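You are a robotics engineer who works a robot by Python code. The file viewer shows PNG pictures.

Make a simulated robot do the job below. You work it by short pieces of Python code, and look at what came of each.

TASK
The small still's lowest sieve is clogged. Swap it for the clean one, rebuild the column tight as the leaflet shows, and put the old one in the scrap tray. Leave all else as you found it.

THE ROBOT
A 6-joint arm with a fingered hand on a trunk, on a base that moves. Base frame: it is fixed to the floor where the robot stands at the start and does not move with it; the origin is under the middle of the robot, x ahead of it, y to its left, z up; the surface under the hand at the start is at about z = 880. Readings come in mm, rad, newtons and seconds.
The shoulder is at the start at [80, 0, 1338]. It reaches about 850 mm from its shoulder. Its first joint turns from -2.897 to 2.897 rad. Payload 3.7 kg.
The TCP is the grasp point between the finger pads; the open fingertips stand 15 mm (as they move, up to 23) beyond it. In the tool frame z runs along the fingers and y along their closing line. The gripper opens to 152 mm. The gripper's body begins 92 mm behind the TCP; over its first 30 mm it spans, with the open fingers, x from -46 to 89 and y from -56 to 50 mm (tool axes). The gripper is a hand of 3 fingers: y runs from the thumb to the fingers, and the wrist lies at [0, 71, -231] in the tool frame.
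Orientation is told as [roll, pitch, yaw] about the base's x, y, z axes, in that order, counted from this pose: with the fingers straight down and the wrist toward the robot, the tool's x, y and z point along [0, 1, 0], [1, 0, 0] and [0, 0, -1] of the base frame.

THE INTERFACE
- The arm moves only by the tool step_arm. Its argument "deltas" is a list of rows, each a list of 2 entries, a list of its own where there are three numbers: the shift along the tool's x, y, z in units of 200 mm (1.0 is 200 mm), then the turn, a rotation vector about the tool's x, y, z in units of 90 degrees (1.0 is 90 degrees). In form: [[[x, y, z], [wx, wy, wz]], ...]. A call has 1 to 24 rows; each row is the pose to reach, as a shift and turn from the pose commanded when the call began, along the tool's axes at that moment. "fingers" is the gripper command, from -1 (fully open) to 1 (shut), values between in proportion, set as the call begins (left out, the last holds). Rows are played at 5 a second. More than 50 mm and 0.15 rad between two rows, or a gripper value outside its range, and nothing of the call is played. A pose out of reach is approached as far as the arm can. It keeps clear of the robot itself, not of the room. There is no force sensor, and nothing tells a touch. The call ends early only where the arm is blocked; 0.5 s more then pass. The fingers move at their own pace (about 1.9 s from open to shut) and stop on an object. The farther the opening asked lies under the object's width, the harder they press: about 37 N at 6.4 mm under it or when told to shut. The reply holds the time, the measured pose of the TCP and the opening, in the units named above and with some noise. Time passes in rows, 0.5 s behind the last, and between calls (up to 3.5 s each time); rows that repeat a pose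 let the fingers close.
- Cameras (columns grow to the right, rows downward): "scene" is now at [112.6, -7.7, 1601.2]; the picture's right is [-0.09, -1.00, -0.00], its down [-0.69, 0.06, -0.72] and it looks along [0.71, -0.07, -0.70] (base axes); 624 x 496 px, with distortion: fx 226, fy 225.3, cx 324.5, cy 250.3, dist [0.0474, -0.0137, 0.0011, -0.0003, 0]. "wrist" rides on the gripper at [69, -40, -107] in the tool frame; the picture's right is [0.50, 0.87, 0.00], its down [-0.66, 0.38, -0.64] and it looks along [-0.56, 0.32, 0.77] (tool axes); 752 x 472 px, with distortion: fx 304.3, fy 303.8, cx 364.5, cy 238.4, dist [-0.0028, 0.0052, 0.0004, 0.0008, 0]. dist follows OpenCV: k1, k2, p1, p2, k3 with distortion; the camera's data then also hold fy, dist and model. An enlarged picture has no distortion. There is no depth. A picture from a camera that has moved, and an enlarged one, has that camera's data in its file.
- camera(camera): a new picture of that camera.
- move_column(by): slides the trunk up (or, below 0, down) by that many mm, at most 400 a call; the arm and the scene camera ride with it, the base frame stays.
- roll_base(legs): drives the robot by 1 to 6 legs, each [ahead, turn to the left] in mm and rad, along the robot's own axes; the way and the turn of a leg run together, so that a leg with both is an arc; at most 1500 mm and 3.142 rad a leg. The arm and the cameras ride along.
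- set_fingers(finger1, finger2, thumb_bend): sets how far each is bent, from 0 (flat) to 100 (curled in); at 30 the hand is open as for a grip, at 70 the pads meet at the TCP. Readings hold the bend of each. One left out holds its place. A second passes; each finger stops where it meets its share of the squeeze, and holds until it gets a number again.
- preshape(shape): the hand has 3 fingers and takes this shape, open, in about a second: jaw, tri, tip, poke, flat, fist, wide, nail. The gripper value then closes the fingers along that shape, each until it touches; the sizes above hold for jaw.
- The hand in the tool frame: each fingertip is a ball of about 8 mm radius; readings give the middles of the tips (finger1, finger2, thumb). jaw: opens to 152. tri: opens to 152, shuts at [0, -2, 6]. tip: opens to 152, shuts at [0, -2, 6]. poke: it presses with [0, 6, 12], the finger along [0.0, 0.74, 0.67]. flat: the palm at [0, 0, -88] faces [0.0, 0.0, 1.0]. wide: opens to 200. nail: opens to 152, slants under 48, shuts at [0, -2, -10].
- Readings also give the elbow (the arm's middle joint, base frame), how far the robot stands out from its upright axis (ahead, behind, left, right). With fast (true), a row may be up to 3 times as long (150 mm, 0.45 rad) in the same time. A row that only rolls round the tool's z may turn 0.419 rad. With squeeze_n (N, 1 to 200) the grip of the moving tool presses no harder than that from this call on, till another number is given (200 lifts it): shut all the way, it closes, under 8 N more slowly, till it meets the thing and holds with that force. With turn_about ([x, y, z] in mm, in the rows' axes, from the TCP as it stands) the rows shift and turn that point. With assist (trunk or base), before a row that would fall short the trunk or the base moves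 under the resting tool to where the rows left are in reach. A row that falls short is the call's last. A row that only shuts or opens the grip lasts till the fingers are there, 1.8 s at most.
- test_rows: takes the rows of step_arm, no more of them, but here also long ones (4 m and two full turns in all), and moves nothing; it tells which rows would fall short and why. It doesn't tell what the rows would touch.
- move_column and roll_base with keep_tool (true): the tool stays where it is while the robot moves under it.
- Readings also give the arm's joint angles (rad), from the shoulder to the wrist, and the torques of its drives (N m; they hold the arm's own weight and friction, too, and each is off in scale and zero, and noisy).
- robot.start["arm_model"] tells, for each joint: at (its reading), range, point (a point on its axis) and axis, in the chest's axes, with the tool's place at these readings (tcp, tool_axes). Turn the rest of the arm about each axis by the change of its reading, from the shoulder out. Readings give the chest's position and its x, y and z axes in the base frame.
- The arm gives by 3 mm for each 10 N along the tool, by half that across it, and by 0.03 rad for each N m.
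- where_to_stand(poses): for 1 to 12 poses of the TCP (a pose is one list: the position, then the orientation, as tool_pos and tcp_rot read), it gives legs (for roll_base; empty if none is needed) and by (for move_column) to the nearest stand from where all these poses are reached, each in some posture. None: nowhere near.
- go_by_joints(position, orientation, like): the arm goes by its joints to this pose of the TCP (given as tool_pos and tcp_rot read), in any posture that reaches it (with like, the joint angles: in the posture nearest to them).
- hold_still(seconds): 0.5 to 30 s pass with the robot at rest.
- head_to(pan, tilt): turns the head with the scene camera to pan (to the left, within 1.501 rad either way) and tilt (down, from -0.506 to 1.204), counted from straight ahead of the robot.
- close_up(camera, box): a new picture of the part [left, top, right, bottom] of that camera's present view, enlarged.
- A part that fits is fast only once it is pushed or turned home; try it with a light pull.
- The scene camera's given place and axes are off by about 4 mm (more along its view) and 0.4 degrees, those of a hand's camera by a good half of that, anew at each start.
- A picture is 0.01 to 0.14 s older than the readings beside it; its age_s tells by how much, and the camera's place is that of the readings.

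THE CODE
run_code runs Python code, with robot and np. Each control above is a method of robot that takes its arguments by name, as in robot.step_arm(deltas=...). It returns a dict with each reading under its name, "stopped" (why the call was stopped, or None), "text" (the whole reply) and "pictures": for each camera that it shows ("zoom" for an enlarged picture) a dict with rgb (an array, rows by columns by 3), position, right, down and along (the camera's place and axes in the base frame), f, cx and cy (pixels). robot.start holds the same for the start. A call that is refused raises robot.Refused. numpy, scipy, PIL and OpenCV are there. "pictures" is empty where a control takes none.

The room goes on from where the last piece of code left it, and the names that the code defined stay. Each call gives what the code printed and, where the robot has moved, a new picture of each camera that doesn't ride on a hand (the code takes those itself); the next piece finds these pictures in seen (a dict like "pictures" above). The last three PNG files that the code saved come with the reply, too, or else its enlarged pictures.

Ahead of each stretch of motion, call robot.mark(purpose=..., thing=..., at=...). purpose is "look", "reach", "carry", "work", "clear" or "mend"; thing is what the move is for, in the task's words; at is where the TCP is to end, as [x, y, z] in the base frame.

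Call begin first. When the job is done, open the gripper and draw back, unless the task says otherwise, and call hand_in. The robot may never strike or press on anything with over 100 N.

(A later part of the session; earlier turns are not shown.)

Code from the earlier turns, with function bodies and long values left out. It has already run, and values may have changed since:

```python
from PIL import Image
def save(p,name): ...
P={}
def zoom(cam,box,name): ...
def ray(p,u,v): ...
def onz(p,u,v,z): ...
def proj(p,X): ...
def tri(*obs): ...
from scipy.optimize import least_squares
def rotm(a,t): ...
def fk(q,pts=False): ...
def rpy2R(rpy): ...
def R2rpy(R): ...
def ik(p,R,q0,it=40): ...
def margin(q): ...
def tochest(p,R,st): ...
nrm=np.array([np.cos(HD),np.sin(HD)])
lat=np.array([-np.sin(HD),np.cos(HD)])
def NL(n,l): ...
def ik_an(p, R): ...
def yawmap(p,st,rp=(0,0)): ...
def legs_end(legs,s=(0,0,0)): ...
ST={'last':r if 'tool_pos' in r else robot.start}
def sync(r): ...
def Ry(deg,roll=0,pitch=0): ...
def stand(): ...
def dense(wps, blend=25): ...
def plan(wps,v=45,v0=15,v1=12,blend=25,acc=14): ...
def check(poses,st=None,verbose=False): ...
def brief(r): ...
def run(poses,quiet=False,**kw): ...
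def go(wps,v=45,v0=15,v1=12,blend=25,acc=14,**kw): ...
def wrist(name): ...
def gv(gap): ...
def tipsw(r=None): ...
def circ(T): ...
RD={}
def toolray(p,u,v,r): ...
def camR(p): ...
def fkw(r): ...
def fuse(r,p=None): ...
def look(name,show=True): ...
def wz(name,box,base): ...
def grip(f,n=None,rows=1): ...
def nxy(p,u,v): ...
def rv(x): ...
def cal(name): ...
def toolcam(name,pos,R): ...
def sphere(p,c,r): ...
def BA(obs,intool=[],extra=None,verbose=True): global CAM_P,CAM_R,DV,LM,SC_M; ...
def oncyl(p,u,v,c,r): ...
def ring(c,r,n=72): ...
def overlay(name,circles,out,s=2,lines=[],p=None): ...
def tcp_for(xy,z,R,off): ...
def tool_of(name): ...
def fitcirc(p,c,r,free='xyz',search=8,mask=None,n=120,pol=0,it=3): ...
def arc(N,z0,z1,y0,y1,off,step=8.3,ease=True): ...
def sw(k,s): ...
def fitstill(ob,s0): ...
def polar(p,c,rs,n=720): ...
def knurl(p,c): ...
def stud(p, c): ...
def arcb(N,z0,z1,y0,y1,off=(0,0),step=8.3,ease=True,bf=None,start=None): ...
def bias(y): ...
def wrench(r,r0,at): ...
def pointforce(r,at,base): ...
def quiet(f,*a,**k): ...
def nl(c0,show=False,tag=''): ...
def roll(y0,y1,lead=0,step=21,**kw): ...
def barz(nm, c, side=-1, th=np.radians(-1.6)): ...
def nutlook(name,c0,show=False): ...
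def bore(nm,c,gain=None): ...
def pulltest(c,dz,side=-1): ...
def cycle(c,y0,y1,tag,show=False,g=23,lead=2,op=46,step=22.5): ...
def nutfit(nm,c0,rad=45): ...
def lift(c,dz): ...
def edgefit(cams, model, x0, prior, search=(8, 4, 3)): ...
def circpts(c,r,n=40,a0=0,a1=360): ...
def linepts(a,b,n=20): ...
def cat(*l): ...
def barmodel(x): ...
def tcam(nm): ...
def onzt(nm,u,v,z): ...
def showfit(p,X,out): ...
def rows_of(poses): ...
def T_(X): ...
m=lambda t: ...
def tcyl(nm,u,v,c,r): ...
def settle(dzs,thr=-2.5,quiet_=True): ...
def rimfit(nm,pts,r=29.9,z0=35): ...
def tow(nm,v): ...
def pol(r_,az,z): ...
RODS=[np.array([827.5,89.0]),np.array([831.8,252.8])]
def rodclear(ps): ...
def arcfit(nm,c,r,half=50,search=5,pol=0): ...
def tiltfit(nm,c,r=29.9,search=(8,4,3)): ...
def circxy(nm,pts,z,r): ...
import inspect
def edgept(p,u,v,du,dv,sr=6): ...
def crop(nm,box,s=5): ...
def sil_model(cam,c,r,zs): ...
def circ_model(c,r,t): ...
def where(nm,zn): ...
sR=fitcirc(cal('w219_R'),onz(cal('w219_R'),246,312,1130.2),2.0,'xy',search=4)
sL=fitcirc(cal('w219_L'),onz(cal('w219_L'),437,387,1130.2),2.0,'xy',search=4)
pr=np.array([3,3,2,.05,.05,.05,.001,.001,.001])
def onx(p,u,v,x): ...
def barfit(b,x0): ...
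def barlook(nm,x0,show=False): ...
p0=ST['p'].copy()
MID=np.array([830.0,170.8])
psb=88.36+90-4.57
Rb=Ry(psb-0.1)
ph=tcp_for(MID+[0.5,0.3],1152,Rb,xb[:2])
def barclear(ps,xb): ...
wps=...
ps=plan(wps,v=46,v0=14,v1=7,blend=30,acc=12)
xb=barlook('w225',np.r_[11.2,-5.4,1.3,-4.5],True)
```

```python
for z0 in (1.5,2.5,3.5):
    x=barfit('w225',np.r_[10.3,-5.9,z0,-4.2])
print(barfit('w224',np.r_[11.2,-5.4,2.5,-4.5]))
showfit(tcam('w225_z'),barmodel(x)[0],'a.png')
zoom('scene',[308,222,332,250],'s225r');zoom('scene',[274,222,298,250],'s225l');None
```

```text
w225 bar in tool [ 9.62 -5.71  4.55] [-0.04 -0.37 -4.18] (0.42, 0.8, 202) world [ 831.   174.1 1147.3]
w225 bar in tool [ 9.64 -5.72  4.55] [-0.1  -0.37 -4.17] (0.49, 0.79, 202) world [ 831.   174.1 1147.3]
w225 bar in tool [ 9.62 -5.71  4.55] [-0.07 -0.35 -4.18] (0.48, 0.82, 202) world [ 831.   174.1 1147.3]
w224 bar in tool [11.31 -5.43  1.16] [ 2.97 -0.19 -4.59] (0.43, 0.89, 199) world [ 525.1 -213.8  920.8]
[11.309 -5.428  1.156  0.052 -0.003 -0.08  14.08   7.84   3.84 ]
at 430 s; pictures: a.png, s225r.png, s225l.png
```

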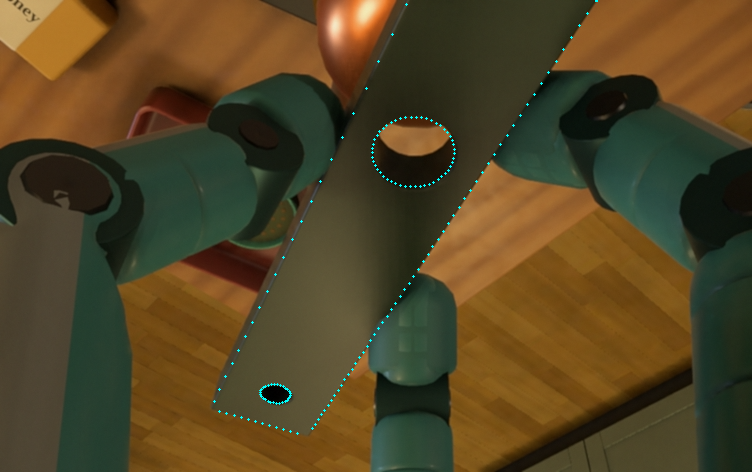

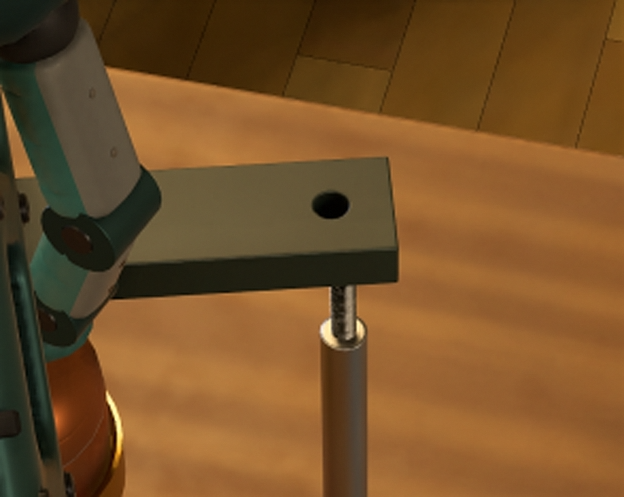

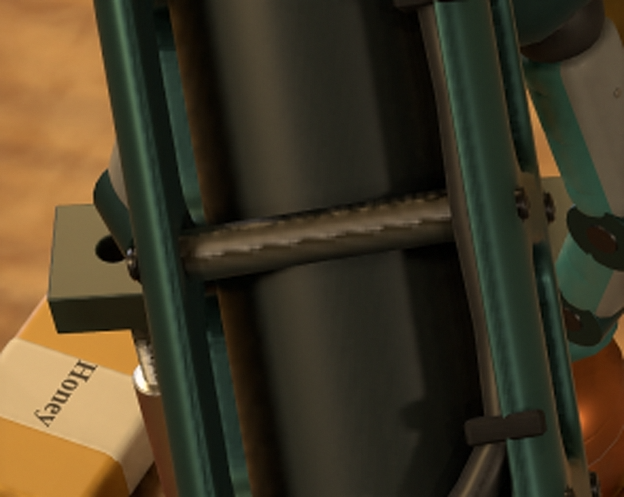

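```python
def potfit(nm,x0=(829.8,171.)):
    cm=cal(nm);az=np.degrees(np.arctan2(cm['position'][1]-x0[1],cm['position'][0]-x0[0]))
    t=np.linspace(0,360,180);X=circ_model(np.r_[x0,915],63.8,t)[0];uv=proj(cm,X)
    # keep the part left of the bar and not behind the column
    edge=lambda v: 425-(v)*0.47
    k=(uv[:,0]<edge(uv[:,1])-10)&(uv[:,1]>4)&(np.abs((t-az+180)%360-180)<115)
    return edgefit([cm],lambda x:circ_model(x[:3],x[3],t[k]),np.r_[x0,915,63.85],np.array([5,5.,.01,.01]),search=(8,4,2))
for nm in ('w170','w173','w174','w175','w176','w225'):
    print(nm,P[nm]['tp'].round(1),potfit(nm))
for nm,x0 in (('w170',[15,-9,33,-4.6]),('w173',[8,-8,3.5,-4.3]),('w174',[8.5,-7,3.5,-4.2]),('w175',[8,-5.7,3.5,-4])):
    x=edgefit([tcam(nm+'_z'),tcam(nm)],barmodel,np.r_[x0[:3],0,0,np.radians(x0[3]),14.08,7.84,3.84],pr,search=(12,6,3));print(nm,x[0][:3].round(2),np.degrees(x[0][3:6]).round(2),x[1:],tow(nm,x[0]).round(2),'az',np.degrees(R2rpy(P[nm]['tR']))[2]-90-np.degrees(x[0][5]))
x=barfit('w225',np.r_[9.6,-5.7,4.5,-4.2]);print('az',np.degrees(R2rpy(P['w225']['tR']))[2]-90-np.degrees(x[5]))
print(fitcirc(cal('w219_R'),np.r_[sR[0][:2],1105],5.0,'zr',search=10),fitcirc(cal('w219_L'),np.r_[sL[0][:2],1105],5.0,'zr',search=10))
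save(P['w225'],'a.png');save(P['w173'],'b.png')
```

```text
w170 [ 819.4  186.4 1150.9] (array([825.157, 177.84 , 915.   ,  63.85 ]), 0.26, 1.0, 38)
w173 [ 820.3  180.3 1121.4] (array([829.24 , 172.257, 915.   ,  63.85 ]), 0.96, 0.96, 47)
w174 [ 820.9  180.6 1121.1] (array([827.948, 171.269, 915.   ,  63.85 ]), 0.74, 0.9, 50)
w175 [ 822.8  180.1 1132.5] (array([828.807, 171.097, 915.   ,  63.85 ]), 0.53, 0.98, 50)
w176 [ 822.7  178.9 1159.7] (array([829.309, 170.666, 915.   ,  63.85 ]), 0.59, 1.0, 51)
w225 [ 826.3  184.3 1151.9] (array([824.505, 178.404, 915.   ,  63.85 ]), 0.52, 0.91, 44)
w170 [14.47 -9.02 34.18] [-0.16 -1.19 -4.7 ] (0.46, 0.78, 346) [ 826.86  170.88 1116.77] az 88.27600124683445
w173 [  8.79 -10.83   2.67] [ 0.31 -0.47 -4.38] (0.51, 0.75, 359) [ 830.13  170.38 1118.8 ] az 88.35531943883967
w174 [ 9.01 -7.09  3.3 ] [-0.37 -0.77 -4.05] (0.5, 0.78, 361) [ 827.12  170.88 1117.92] az 88.2925692947145
w175 [ 8.9  -6.46  2.55] [ 1.35 -1.11 -3.69] (0.59, 0.78, 362) [ 828.36  170.56 1129.99] az 87.80851039488911
w225 bar in tool [ 9.62 -5.7   4.6 ] [-0.16 -0.38 -4.17] (0.46, 0.76, 202) world [ 830.9  174.1 1147.3]
az 87.99844371895557
(array([ 827.817,   88.81 , 1106.288,    5.033]), 2.12, 0.34) (array([ 832.503,  252.375, 1106.311,    4.344]), 1.45, 0.52)
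at 430 s; pictures: a.png, b.png
```

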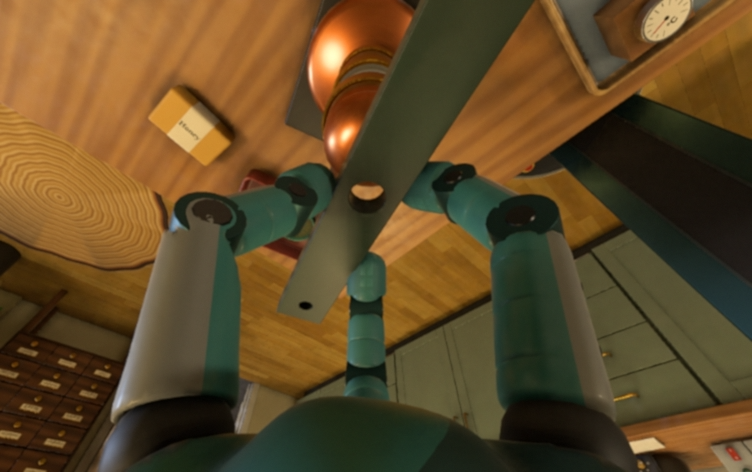

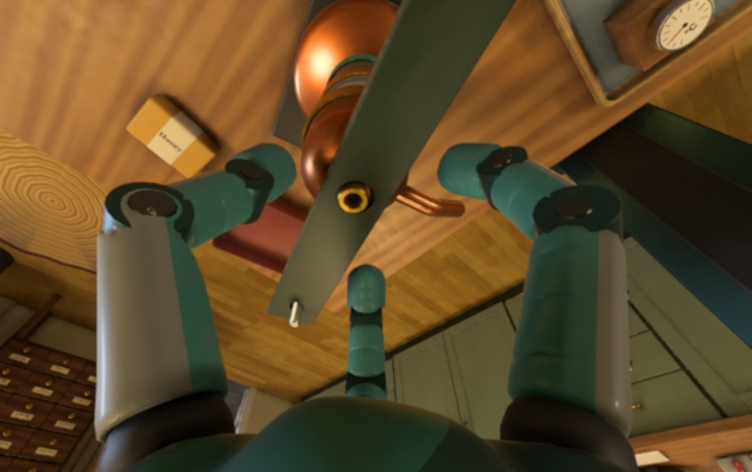

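```python
def potfit2(nm,x0=(829.8,171.),out=None,sr=(8,4,3)):
    cm=cal(nm+'_y');c0=cal(nm);az=np.degrees(np.arctan2(cm['position'][1]-x0[1],cm['position'][0]-x0[0]))
    t=np.linspace(0,360,240);X=circ_model(np.r_[x0,915],63.8,t)[0];uv=proj(c0,X);uz=proj(cm,X)
    k=(uv[:,0]<415-uv[:,1]*0.47)&(uz[:,1]>4)&(uz[:,0]>4)&(np.abs((t-az+180)%360-180)<125)
    x=edgefit([cm],lambda x:circ_model(x[:3],x[3],t[k]),np.r_[x0,915,63.85],np.array([5,5.,.01,.01]),search=sr)
    if out: showfit(cm,circ_model(x[0][:3],63.85,t[k])[0],out)
    return x
print(potfit2('w225',out='a.png'));print(potfit2('w176',out='b.png'))
showfit(cal('w225'),circ_model(np.r_[829.8,171,915],63.85,np.linspace(0,360,60))[0],'c.png')
```

```text
(array([828.744, 173.613, 915.   ,  63.851]), 0.88, 0.76, 41)
(array([829.18 , 170.928, 915.   ,  63.851]), 0.3, 0.85, 41)
at 430 s; pictures: a.png, b.png, c.png
```

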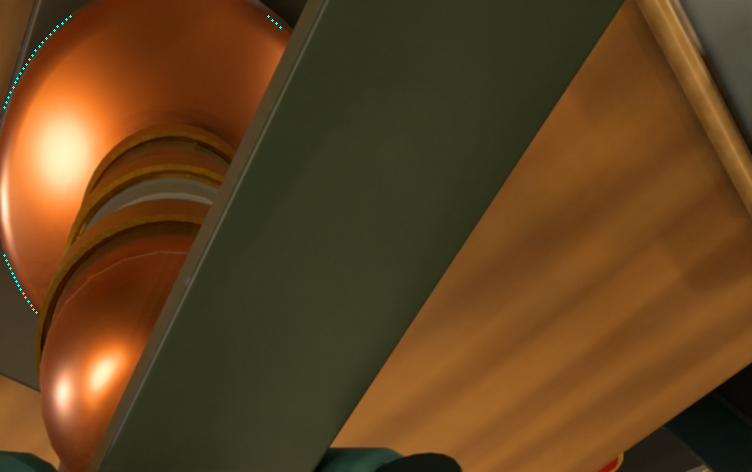

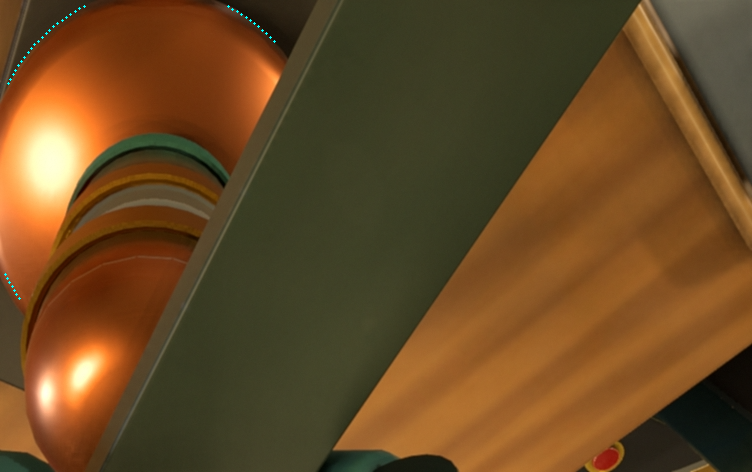

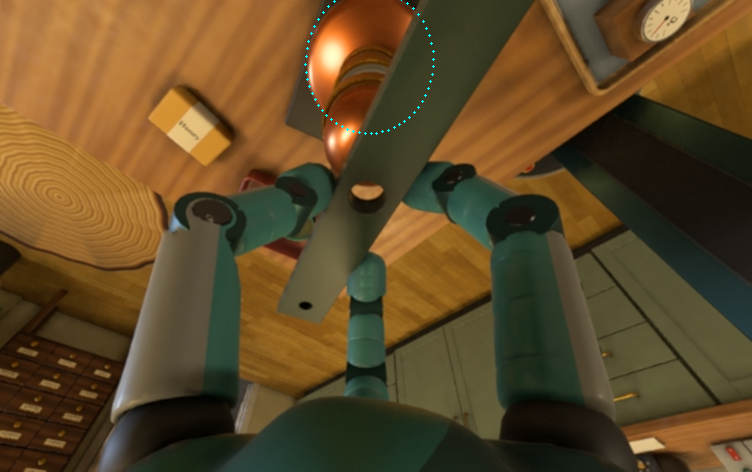

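```python
wz('w225_p',[275,0,435,150],'w225')
cr,cl=cal('s225r'),cal('s225l')
shR=onz(cr,343,333,1106.5);hR=onz(cr,331,205,1147.3-0.5)
print('right shoulder',shR,'hole',hR,'diff',hR-shR)
cs=[onz(cr,387,157,1146.8),onz(cr,397,246,1146.8),onz(cl,56,206,1147.8),onz(cl,49,297,1147.8)];print(np.round(cs,1))
cen=np.mean(cs,0);ax=(cs[2]+cs[3]-cs[0]-cs[1])/2;print('centre',cen,'len',np.linalg.norm(ax),'az',np.degrees(np.arctan2(ax[1],ax[0])))
print('left shoulder approx',onz(cl,153,377,1106.5))
```

```text
right shoulder [ 827.039   89.283 1106.5  ] hole [ 831.268   91.304 1146.8  ] diff [ 4.229  2.022 40.3  ]
[[ 844.2   77.3 1146.8]
 [ 817.7   78.  1146.8]
 [ 849.   268.7 1147.8]
 [ 822.6  269.3 1147.8]]
centre [ 833.382  173.331 1147.3  ] len 191.4685420857523 az 88.55770003029815
left shoulder approx [ 831.516  253.897 1106.5  ]
at 430 s; pictures: w225_p.png
```

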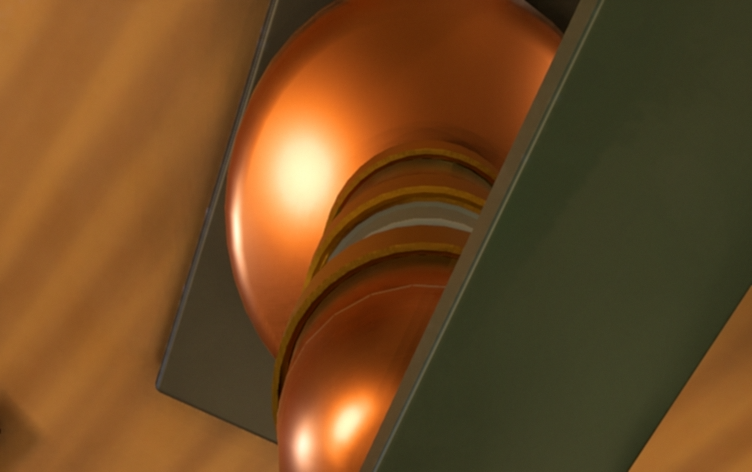

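```python
cp=cal('w225_p')
def ptsfit(cm,pts,z,r,x0=(830,171)):
    Q=np.array([onz(cm,u,v,z)[:2] for u,v in pts]);s=least_squares(lambda c:np.linalg.norm(Q-c,axis=1)-r,x0);return s.x,s.fun.round(1)
print('pot225',ptsfit(cp,[(273,355),(250,315),(232,265),(226,210),(232,150),(250,100),(285,45),(325,8),(535,10),(560,32)],915,63.85))
t=np.linspace(0,360,300);uz=proj(cp,circ_model(np.r_[828.5,173,915],63.85,t)[0]);k=(uz[:,1]>3)&(((uz[:,0]<400)&(uz[:,1]<345))|((uz[:,0]>400)&(uz[:,1]<28)))
xp=edgefit([cp],lambda x:circ_model(x[:3],x[3],t[k]),np.r_[828.3,173.5,915,63.85],np.array([5,5.,.01,.01]),search=(8,4,3));print(xp)
showfit(cp,circ_model(xp[0][:3],63.85,t[k])[0],'a.png')
print('plate corner 225',onz(cp,157,388,887))
for nm,uv in (('w176',(284,128)),('w219',None)):
    if uv: print(nm,onz(cal(nm),*uv,887))
c9=cal('w219')
print('pot219',edgefit([c9],lambda x:circ_model(x[:3],x[3],np.linspace(135,290,60)),np.array([829.6,171.,915,63.8]),np.array([5,5.,.1,10]),search=(10,6,3)))
Image.fromarray(P['w219']['rgb']).crop((240,0,500,200)).resize((1300,1000),Image.BICUBIC).save('b.png')
print(P['w225']['tR'],RD['w225']['tcp_rot'],np.degrees(R2rpy(fkw(RD['w225'])[1])))
```

```text
pot225 (array([828.117, 172.817]), array([ 1.2,  0.4,  0.2, -0.2, -0.2, -0.5, -0.2,  0.2,  0.8,  0.7]))
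(array([827.897, 171.554, 915.   ,  63.849]), 0.6, 0.82, 89)
plate corner 225 [897.553 269.123 887.   ]
w176 [897.122 271.598 887.   ]
pot219 (array([830.163, 170.014, 915.   ,  63.492]), 0.25, 0.97, 60)
[[-0.108 -0.994  0.001]
 [-0.994  0.108  0.001]
 [-0.001 -0.    -1.   ]] [-0.002, 0.0, 3.035] [ -0.009   0.045 173.759]
at 430 s; pictures: a.png, b.png
```

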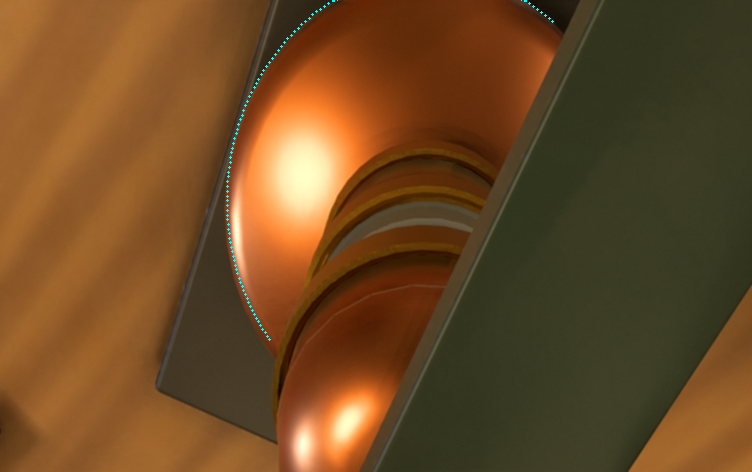

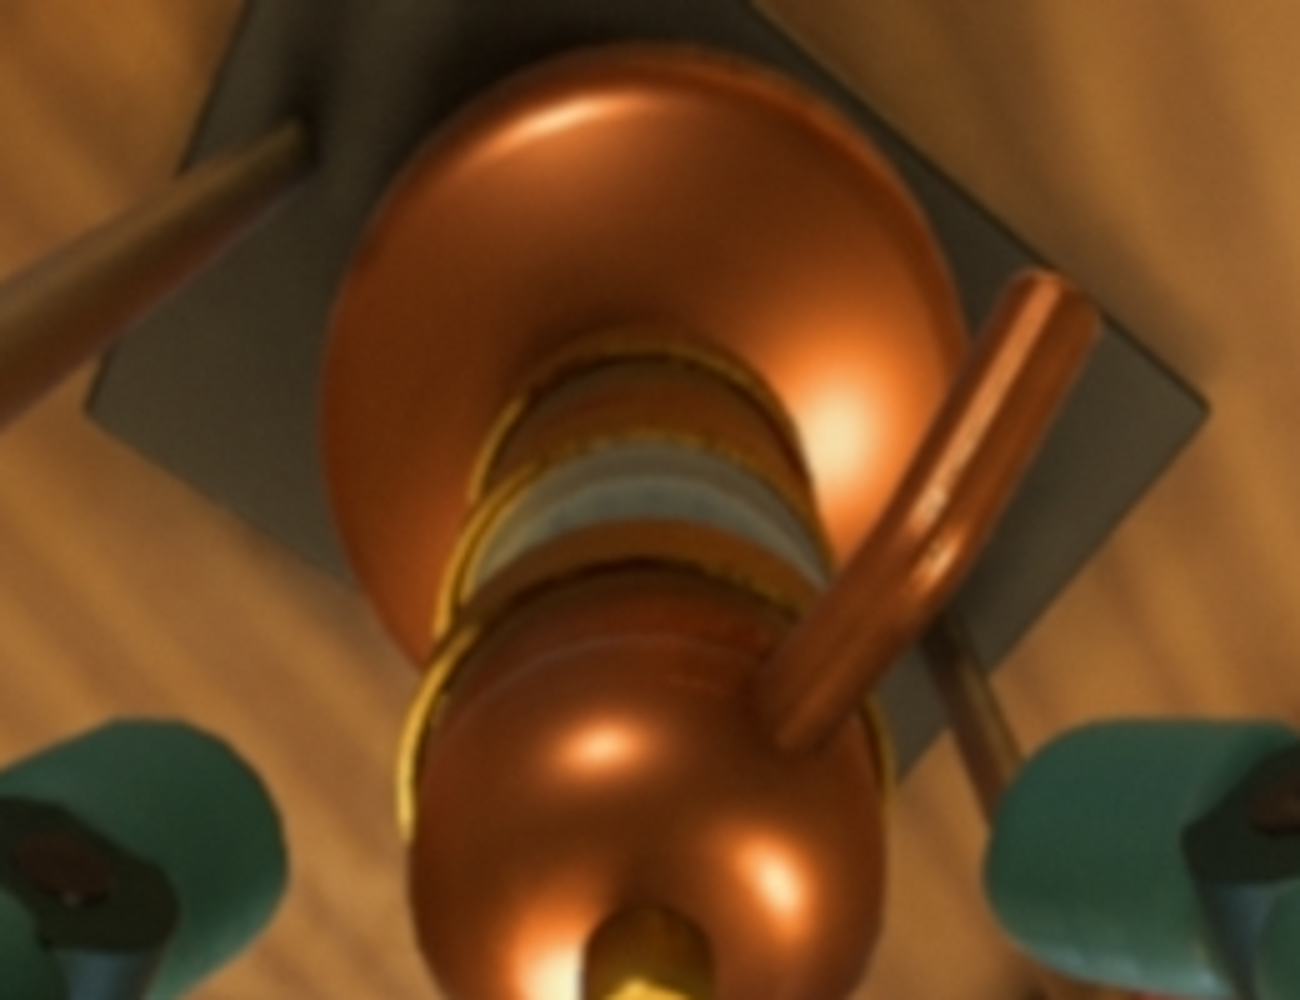

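```python
p0=ST['p'].copy();R0=Ry(173.8)
ps=[(p0+[-2.2,-1.2,-2],R0),(p0+[-3.0,-1.6,-5],R0)];print(check(ps))
r=run(ps)
def barcheck(nm,x0):
    look(nm,False);wz(nm+'_z',[260,130,440,340],nm);wz(nm+'_y',[330,0,560,170],nm);x=barfit(nm,x0)
    wz(nm+'_p',[275,0,435,150],nm);cp=cal(nm+'_p')
    t=np.linspace(0,360,300);uz=proj(cp,circ_model(np.r_[828.5,171.5,915],63.85,t)[0]);k=(uz[:,1]>3)&(((uz[:,0]<400)&(uz[:,1]<335))|((uz[:,0]>400)&(uz[:,1]<28)))
    xp=edgefit([cp],lambda x:circ_model(x[:3],x[3],t[k]),np.r_[828.3,171.5,915,63.85],np.array([5,5.,.01,.01]),search=(8,4,3))
    d=tow(nm,x)[:2]-xp[0][:2];print('pot',xp,'bar-pot',d,'lat',d@[-0.917,-0.406],'az',np.degrees(R2rpy(P[nm]['tR']))[2]%360-90-np.degrees(x[5]))
    s='s'+nm[1:];zoom('scene',[274,222,298,250],s+'l');zoom('scene',[308,222,332,250],s+'r');return x
xb=barcheck('w226',np.r_[9.6,-5.7,4.5,-4.2])
```

```text
0.014
t 431.1 stopped None pos [822.3, 180.1, 1147.0] rot [ -0.11   0.34 173.72] gap 28.5 bend [61.0, 56.0, 63.0] 
  tips [[22.6, 13.1, 8.7], [-29.7, 16.6, 6.5], [0.2, -24.4, 8.4]] 
  q [-0.082, 0.677, 0.0, 1.592, -0.127, -1.576, -2.986] tq [0.98, 17.36, 0.87, 5.97, -0.11, 0.77, 0.27] chest [209.2, 145.7, 1480.2]
w226 fused [ 808.527  146.708 1147.16 ] cmd [ 821.882  181.944 1145.   ] dev [-13.355 -35.236   2.16 ] spread [19.693 48.31   0.174] rot dev [-0.155 -0.273 86.806] 
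   tip circle (array([ 803.718,  143.741, 1139.279]), 28.48553715575284) in tool (array([-4.295,  3.725,  7.867]), 28.48171587687325)
w226 bar in tool [ 9.14 -5.64  4.71] [-0.29 -0.22 -4.22] (0.41, 0.82, 202) world [ 818.5  150.8 1142.5]
pot (array([825.183, 165.458, 915.   ,  63.849]), 0.63, 0.65, 17) bar-pot [ -6.691 -14.67 ] lat 12.091770565654317 az 1.0225322419730576
at 431 s; pictures: scene, w226_p.png, s226l.png, s226r.png
```

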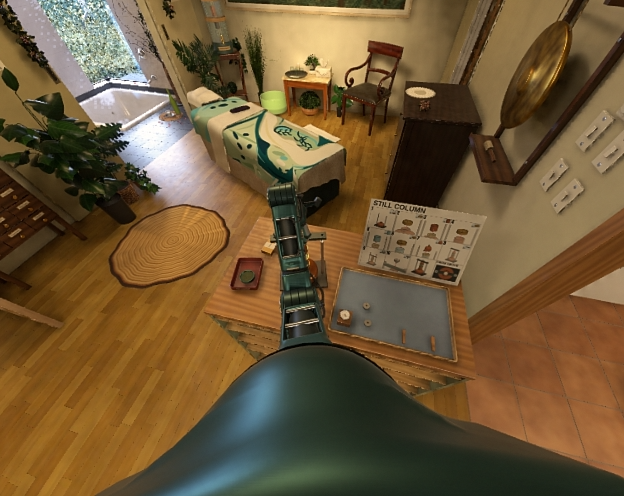

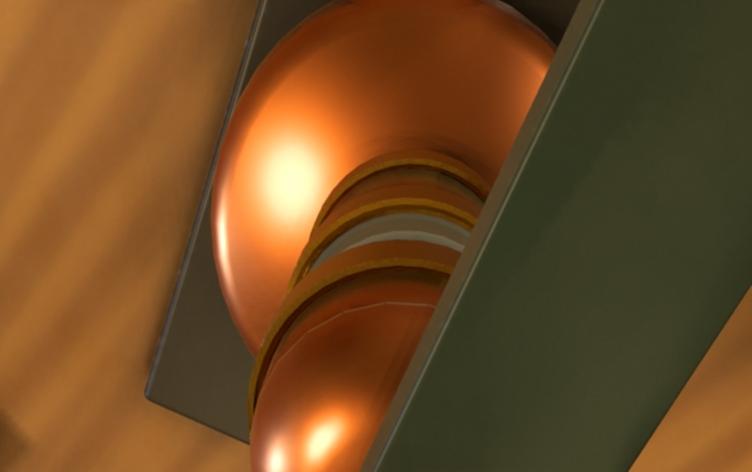

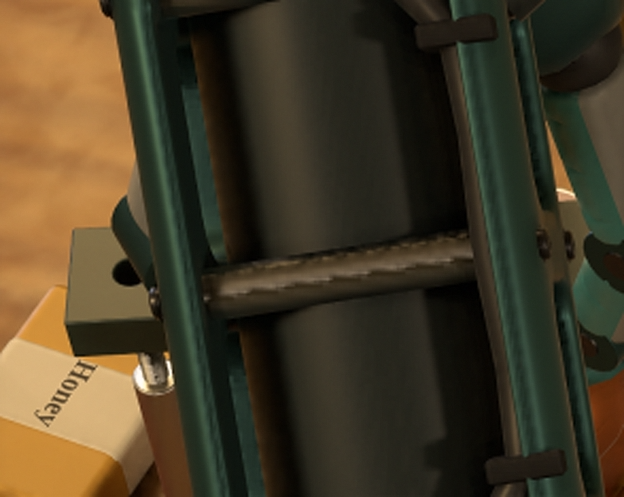

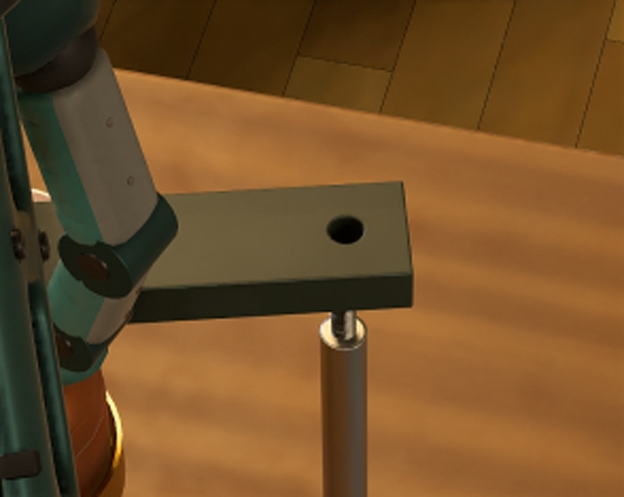

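```python
import types,builtins
used={}
def names(co):
    s=set(co.co_names)
    for c_ in co.co_consts:
        if isinstance(c_,types.CodeType): s|=names(c_)
    return s
for k_,f_ in list(globals().items()):
    if isinstance(f_,types.FunctionType) and f_.__globals__ is globals():
        for n_ in names(f_.__code__):
            if n_ in globals() and not isinstance(globals()[n_],(types.FunctionType,types.ModuleType,type)): used.setdefault(n_,[]).append(k_)
for n_,l_ in used.items(): print(n_,type(globals()[n_]).__name__,l_[:8])
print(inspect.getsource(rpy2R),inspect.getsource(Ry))
```

```text
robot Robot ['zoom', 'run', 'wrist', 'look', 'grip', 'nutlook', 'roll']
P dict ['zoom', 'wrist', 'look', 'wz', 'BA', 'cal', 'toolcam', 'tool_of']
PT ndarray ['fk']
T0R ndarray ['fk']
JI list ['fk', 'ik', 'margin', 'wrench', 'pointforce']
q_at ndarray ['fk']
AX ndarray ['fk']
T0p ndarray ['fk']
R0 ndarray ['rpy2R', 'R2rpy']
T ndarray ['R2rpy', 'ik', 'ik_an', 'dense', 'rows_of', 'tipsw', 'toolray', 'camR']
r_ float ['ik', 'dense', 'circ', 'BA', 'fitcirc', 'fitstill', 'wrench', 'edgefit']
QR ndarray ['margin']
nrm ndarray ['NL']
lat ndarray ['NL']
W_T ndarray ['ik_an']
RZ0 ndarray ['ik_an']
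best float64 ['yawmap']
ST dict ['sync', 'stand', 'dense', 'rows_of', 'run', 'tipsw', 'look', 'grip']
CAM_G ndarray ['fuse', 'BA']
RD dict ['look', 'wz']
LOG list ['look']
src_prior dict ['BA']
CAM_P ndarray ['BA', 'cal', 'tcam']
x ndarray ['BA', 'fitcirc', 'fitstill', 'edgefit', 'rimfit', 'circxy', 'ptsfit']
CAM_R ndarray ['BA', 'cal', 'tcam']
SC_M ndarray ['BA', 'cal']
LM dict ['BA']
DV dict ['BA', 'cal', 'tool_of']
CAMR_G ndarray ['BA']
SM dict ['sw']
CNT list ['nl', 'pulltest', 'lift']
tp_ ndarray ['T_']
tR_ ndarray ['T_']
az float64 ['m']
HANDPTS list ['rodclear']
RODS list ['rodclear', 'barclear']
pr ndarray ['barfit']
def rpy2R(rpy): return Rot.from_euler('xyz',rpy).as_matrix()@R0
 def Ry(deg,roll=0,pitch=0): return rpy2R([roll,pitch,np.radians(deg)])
at 431 s; pictures: none, as the robot has not moved
```

```python
R0=np.array([[0,1,0],[1,0,0],[0,0,-1.]]).T
print(Ry(173.8)-ST['R'],nrm,lat)
xb=barcheck('w226',np.r_[9.2,-5.7,4.6,-4.2])
def scenebar(s,sh,hole,cR,cL,zt):
    cr,cl=cal(s+'r'),cal(s+'l');shR=onz(cr,*sh,1106.5);hR=onz(cr,*hole,zt)
    cs=[onz(cr,*u,zt) for u in cR]+[onz(cl,*u,zt) for u in cL];ax=(cs[2]+cs[3]-cs[0]-cs[1])/2
    print('hole-stud',(hR-shR).round(1),'az',np.degrees(np.arctan2(ax[1],ax[0])).round(2))
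scenebar('s226',(343,333),(345.5,230),[(402,181),(412,272)],[(72,229),(65,322)],1142.3)
```

```text
[[0. 0. 0.]
 [0. 0. 0.]
 [0. 0. 0.]] [ 0.946 -0.325] [0.325 0.946]
w226 fused [ 822.966  180.844 1147.282] cmd [ 821.882  181.944 1145.   ] dev [ 1.083 -1.1    2.282] spread [0.737 0.626 0.346] rot dev [ 0.111 -0.309 -0.093] 
   tip circle (array([ 819.78 ,  185.538, 1139.413]), 28.4812250395974) in tool (array([-4.295,  3.725,  7.867]), 28.48171587687325)
w226 bar in tool [ 9.13 -5.65  4.72] [-0.32 -0.21 -4.22] (0.44, 0.8, 202) world [ 827.6  171.2 1142.6]
pot (array([828.575, 171.211, 915.   ,  63.851]), 0.76, 0.76, 89) bar-pot [-0.973 -0.05 ] lat 0.9124428695077524 az 87.92574782065809
hole-stud [ 0.4 -0.8 35.8] az 88.18
at 431 s; pictures: w226_p.png, s226l.png, s226r.png
```

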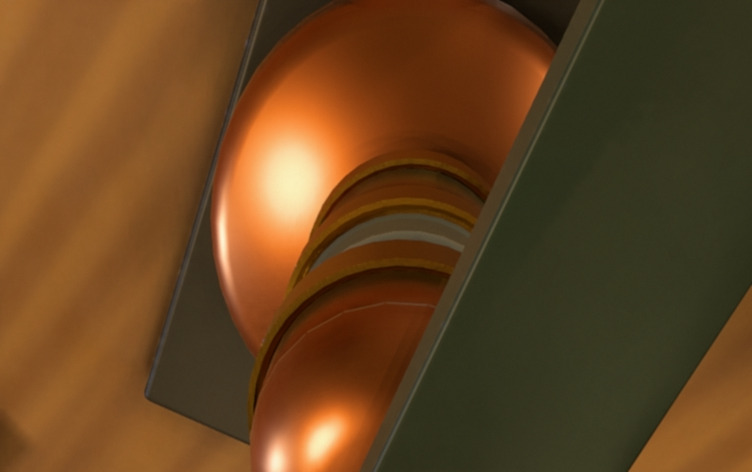

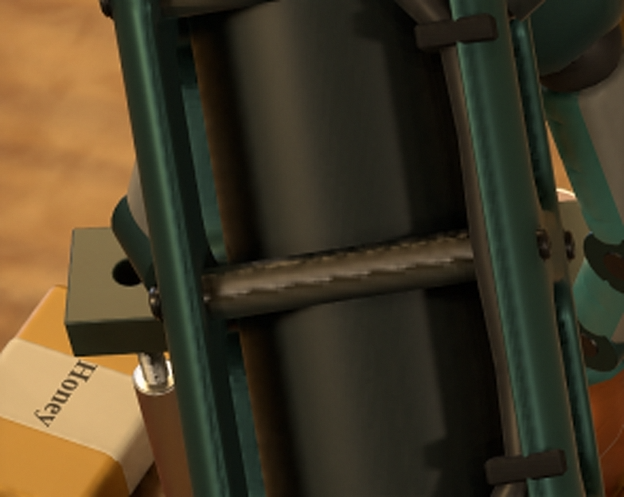

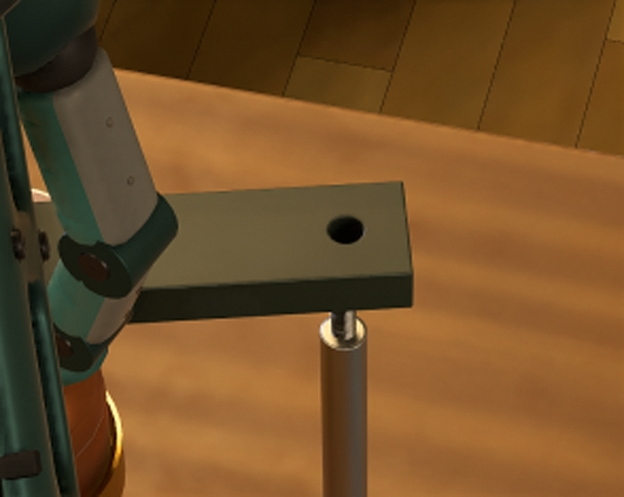

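```python
p0=ST['p'].copy();Rb=Ry(174.05);B0=np.array(ST['last']['joint torques'])
ps=[(p0+[0.2,0.8,-1],Rb),(p0+[0.2,0.8,-4],Rb),(p0+[0.2,0.8,-7],Rb)];print(check(ps))
r=run(ps);print('F',pointforce(r,tipsw().mean(0),B0)[0].round(1))
xb=barcheck('w227',np.r_[9.1,-5.7,4.6,-4.2])
```

```text
0.012
t 432.1 stopped None pos [823.2, 180.6, 1138.9] rot [  0.34   0.29 174.24] gap 28.5 bend [61.0, 56.0, 63.0] 
  tips [[22.6, 13.1, 8.7], [-29.7, 16.6, 6.5], [0.2, -24.4, 8.4]] 
  q [-0.086, 0.665, 0.0, 1.581, -0.129, -1.553, -2.993] tq [1.3, 16.74, 0.95, 5.22, 0.01, 0.69, 0.44] chest [209.3, 145.7, 1480.2]
F [ 0.5  0.7 -2.3]
w227 fused [ 822.7    181.489 1139.079] cmd [ 822.082  182.744 1138.   ] dev [ 0.617 -1.255  1.079] spread [0.426 0.743 0.181] rot dev [-0.339 -0.244  0.211] 
   tip circle (array([ 819.455,  186.091, 1131.192]), 28.486836111535805) in tool (array([-4.295,  3.725,  7.867]), 28.48171587687325)
w227 bar in tool [ 9.68 -5.74  4.47] [ 0.07 -0.4  -4.09] (0.52, 0.82, 201) world [ 827.5  171.3 1134.7]
pot (array([828.593, 171.864, 915.   ,  63.851]), 0.82, 0.76, 90) bar-pot [-1.13  -0.609] lat 1.2835947284562688 az 88.35537203087537
at 432 s; pictures: scene, w227_p.png, s227l.png, s227r.png
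```

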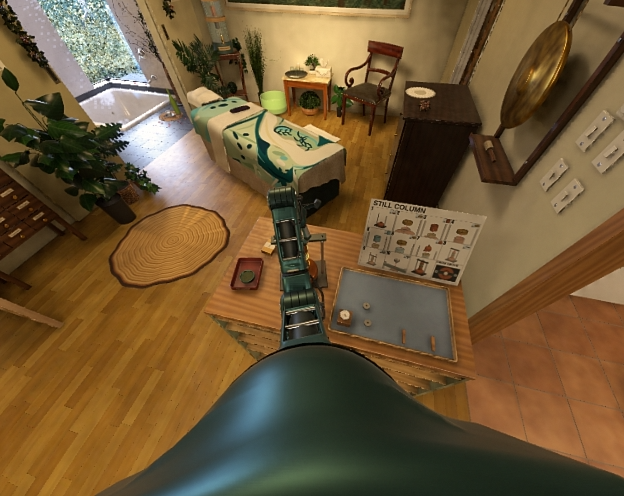

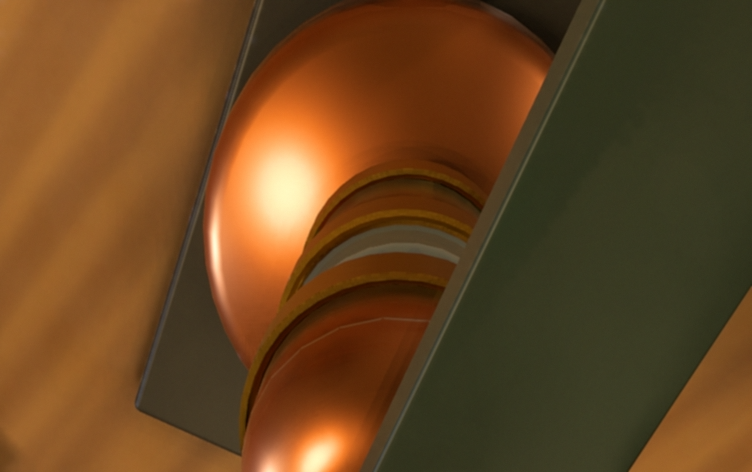

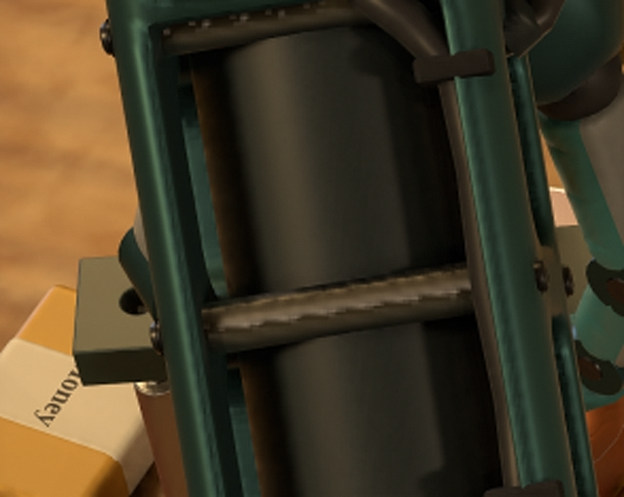

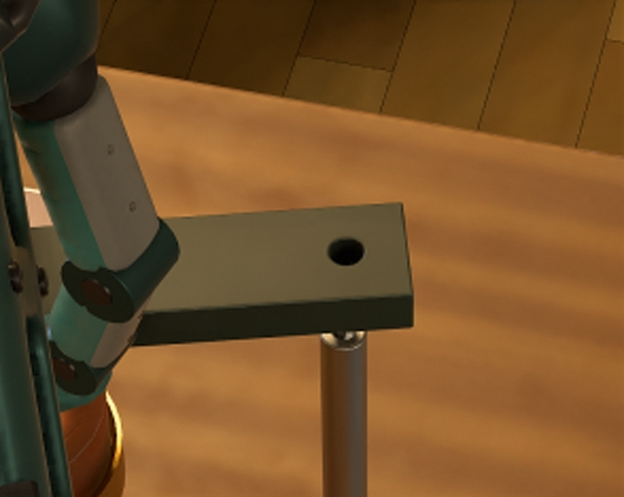

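```python
p0=ST['p'].copy();Rb=ST['R'];B0=np.array(ST['last']['joint torques'])
ps=[(p0+[0.8,1.0,-2],Rb),(p0+[0.9,1.1,-5],Rb),(p0+[0.9,1.1,-8],Rb)]
r=run(ps);print('F',pointforce(r,tipsw().mean(0),B0)[0].round(1))
xb=barcheck('w228',np.r_[9.5,-5.7,4.3,-4.1]);save(P['w228_z'],'a.png')
```

```text
t 433.2 stopped None pos [822.6, 182.7, 1130.9] rot [  0.34   0.23 174.24] gap 28.5 bend [61.0, 56.0, 63.0] 
  tips [[22.6, 13.1, 8.7], [-29.7, 16.6, 6.5], [0.2, -24.4, 8.4]] 
  q [-0.089, 0.654, 0.0, 1.567, -0.133, -1.532, -2.986] tq [0.97, 17.45, 1.35, 5.16, -0.16, 0.74, 0.34] chest [209.3, 145.7, 1480.2]
F [-0.  -0.6  0.7]
w228 fused [ 822.557  183.422 1130.954] cmd [ 822.982  183.844 1130.   ] dev [-0.425 -0.423  0.954] spread [0.084 0.557 0.403] rot dev [-0.357 -0.124  0.135] 
   tip circle (array([ 819.301,  188.025, 1123.068]), 28.486669735403446) in tool (array([-4.295,  3.725,  7.867]), 28.48171587687325)
w228 bar in tool [ 9.18 -5.58  4.88] [-0.42 -0.32 -4.2 ] (0.5, 0.79, 201) world [ 827.2  173.7 1126.1]
pot (array([827.716, 171.828, 915.   ,  63.851]), 0.89, 0.71, 85) bar-pot [-0.529  1.867] lat -0.27276568810744495 az 88.3829367263649
at 433 s; pictures: scene, s228l.png, s228r.png, a.png
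```

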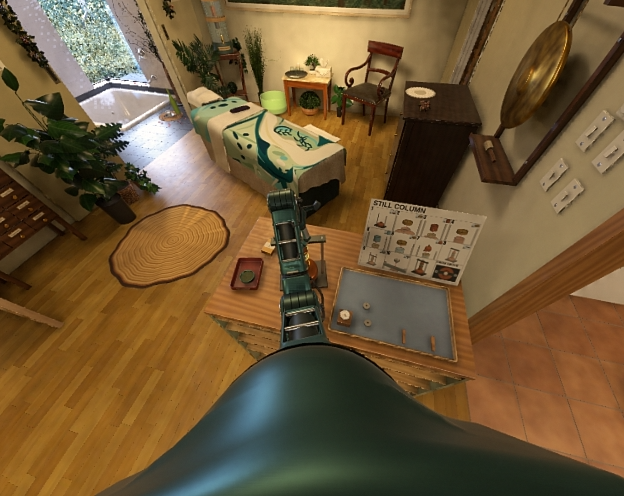

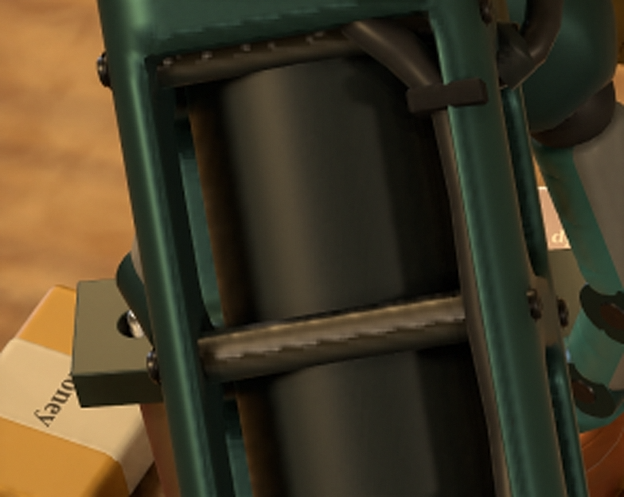

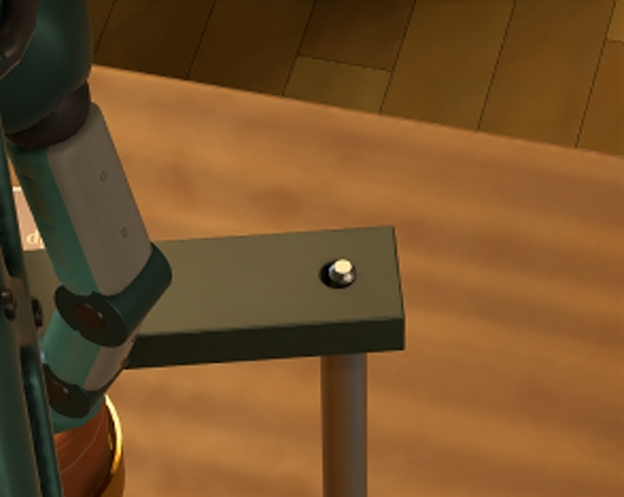

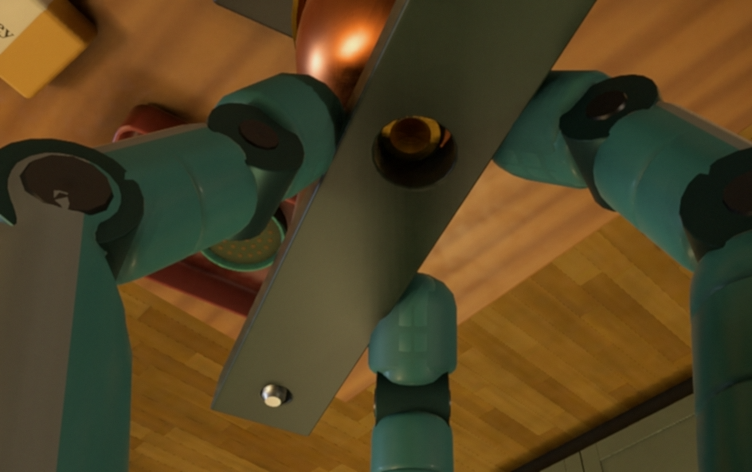

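```python
p0=ST['p'].copy();Rb=ST['R'];B0=np.array(ST['last']['joint torques'])
ps=[(p0+[0,-0.4,-3.5],Rb),(p0+[0,-0.6,-7],Rb),(p0+[0,-0.6,-9.5],Rb)]
r=run(ps);print('F',pointforce(r,tipsw().mean(0),B0)[0].round(1))
xb=barcheck('w229',np.r_[9.3,-5.7,4.3,-4.1]);save(P['w229_z'],'a.png')
```

```text
t 434.1 stopped None pos [822.6, 183.2, 1123.5] rot [  0.34   0.29 174.24] gap 28.6 bend [60.0, 56.0, 63.0] 
  tips [[22.6, 13.1, 8.7], [-29.7, 16.6, 6.5], [0.2, -24.4, 8.4]] 
  q [-0.087, 0.642, 0.0, 1.56, -0.133, -1.508, -2.985] tq [0.79, 15.86, 0.97, 4.63, -0.15, 0.6, 0.34] chest [209.1, 145.7, 1480.3]
F [ 0.1  0.1 -2.3]
w229 fused [ 822.884  182.681 1123.875] cmd [ 822.982  183.244 1120.5  ] dev [-0.098 -0.563  3.375] spread [0.205 0.375 0.302] rot dev [-0.382 -0.302  0.129] 
   tip circle (array([ 819.654,  187.282, 1115.984]), 28.487496470247425) in tool (array([-4.295,  3.725,  7.867]), 28.48171587687325)
w229 bar in tool [ 9.92 -5.77  4.67] [-0.09 -0.67 -4.02] (0.44, 0.8, 201) world [ 827.6  172.2 1119.3]
pot (array([828.895, 171.815, 915.   ,  63.851]), 0.83, 0.66, 85) bar-pot [-1.253  0.378] lat 0.9956842888230792 az 88.19674425298969
at 434 s; pictures: scene, s229l.png, s229r.png, a.png
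```

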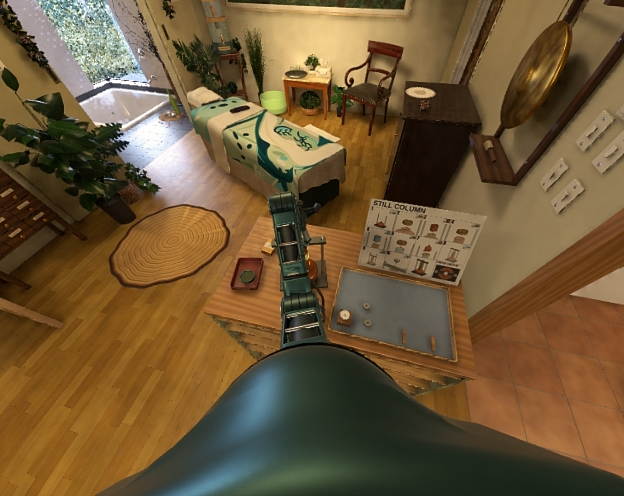

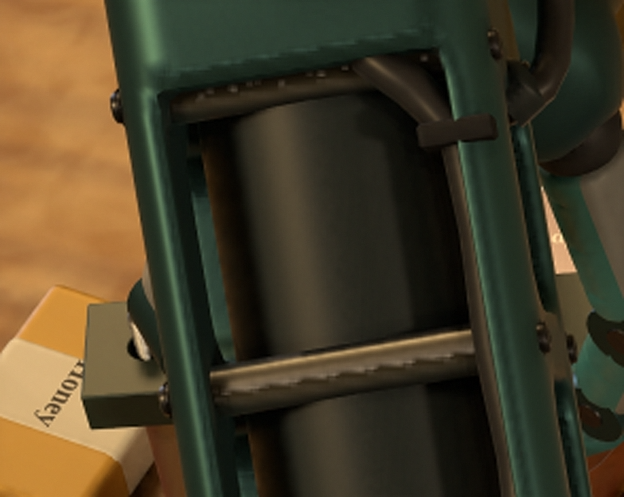

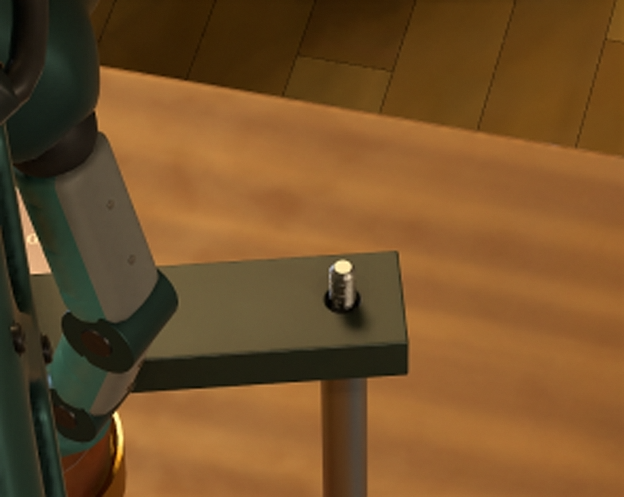

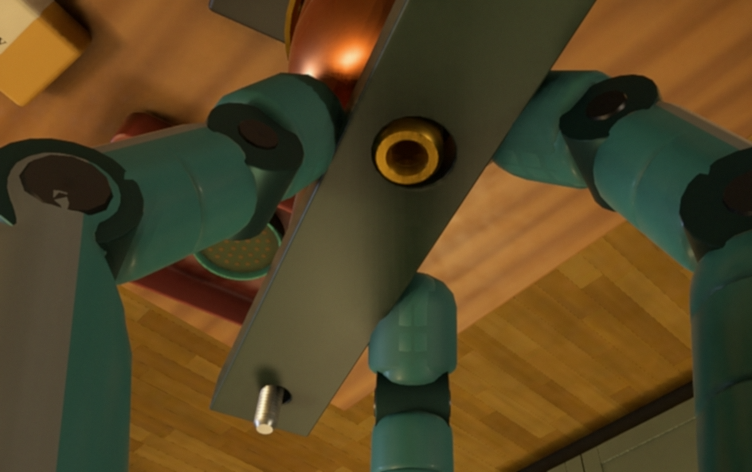

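```python
robot.mark(purpose='clear',thing='bar',at=[823,182,1155])
p0=ST['p'].copy()+[0,-0.3,0.8]
r=run([(p0,ST['R'])]*3,fingers=gv(68))
xb=barlook('w230',np.r_[9.5,-6.5,4.5,-4.2])
zoom('scene',[308,222,332,250],'s230r')
a_=P['w230_z']['rgb'];b_=P['w173_z']['rgb'];Image.fromarray(np.hstack([a_,b_])).save('a.png')
```

```text
t 435.9 stopped None pos [822.5, 183.2, 1123.1] rot [  0.34   0.29 174.24] gap 68.3 bend [52.0, 51.0, 52.0] 
  tips [[36.2, 21.6, 6.2], [-38.2, 21.5, 6.2], [-0.5, -42.0, 5.9]] 
  q [-0.087, 0.642, 0.0, 1.559, -0.133, -1.508, -2.986] tq [0.95, 16.07, 1.22, 4.79, -0.09, 0.54, 0.4] chest [208.9, 145.8, 1480.2]
w230 fused [ 822.732  182.696 1123.524] cmd [ 822.982  182.944 1121.3  ] dev [-0.25  -0.248  2.224] spread [0.202 0.369 0.338] rot dev [-0.403 -0.274  0.151] 
   tip circle (array([ 822.201,  183.685, 1117.417]), 42.66235894978263) in tool (array([-0.972,  0.661,  6.1  ]), 42.66368865909736)
w230 bar in tool [10.01 -6.24  4.59] [ 0.17 -0.84 -4.1 ] (0.41, 0.79, 198) world [ 827.9  172.1 1119. ]
at 436 s; pictures: scene, w230_y.png, s230r.png, a.png
```

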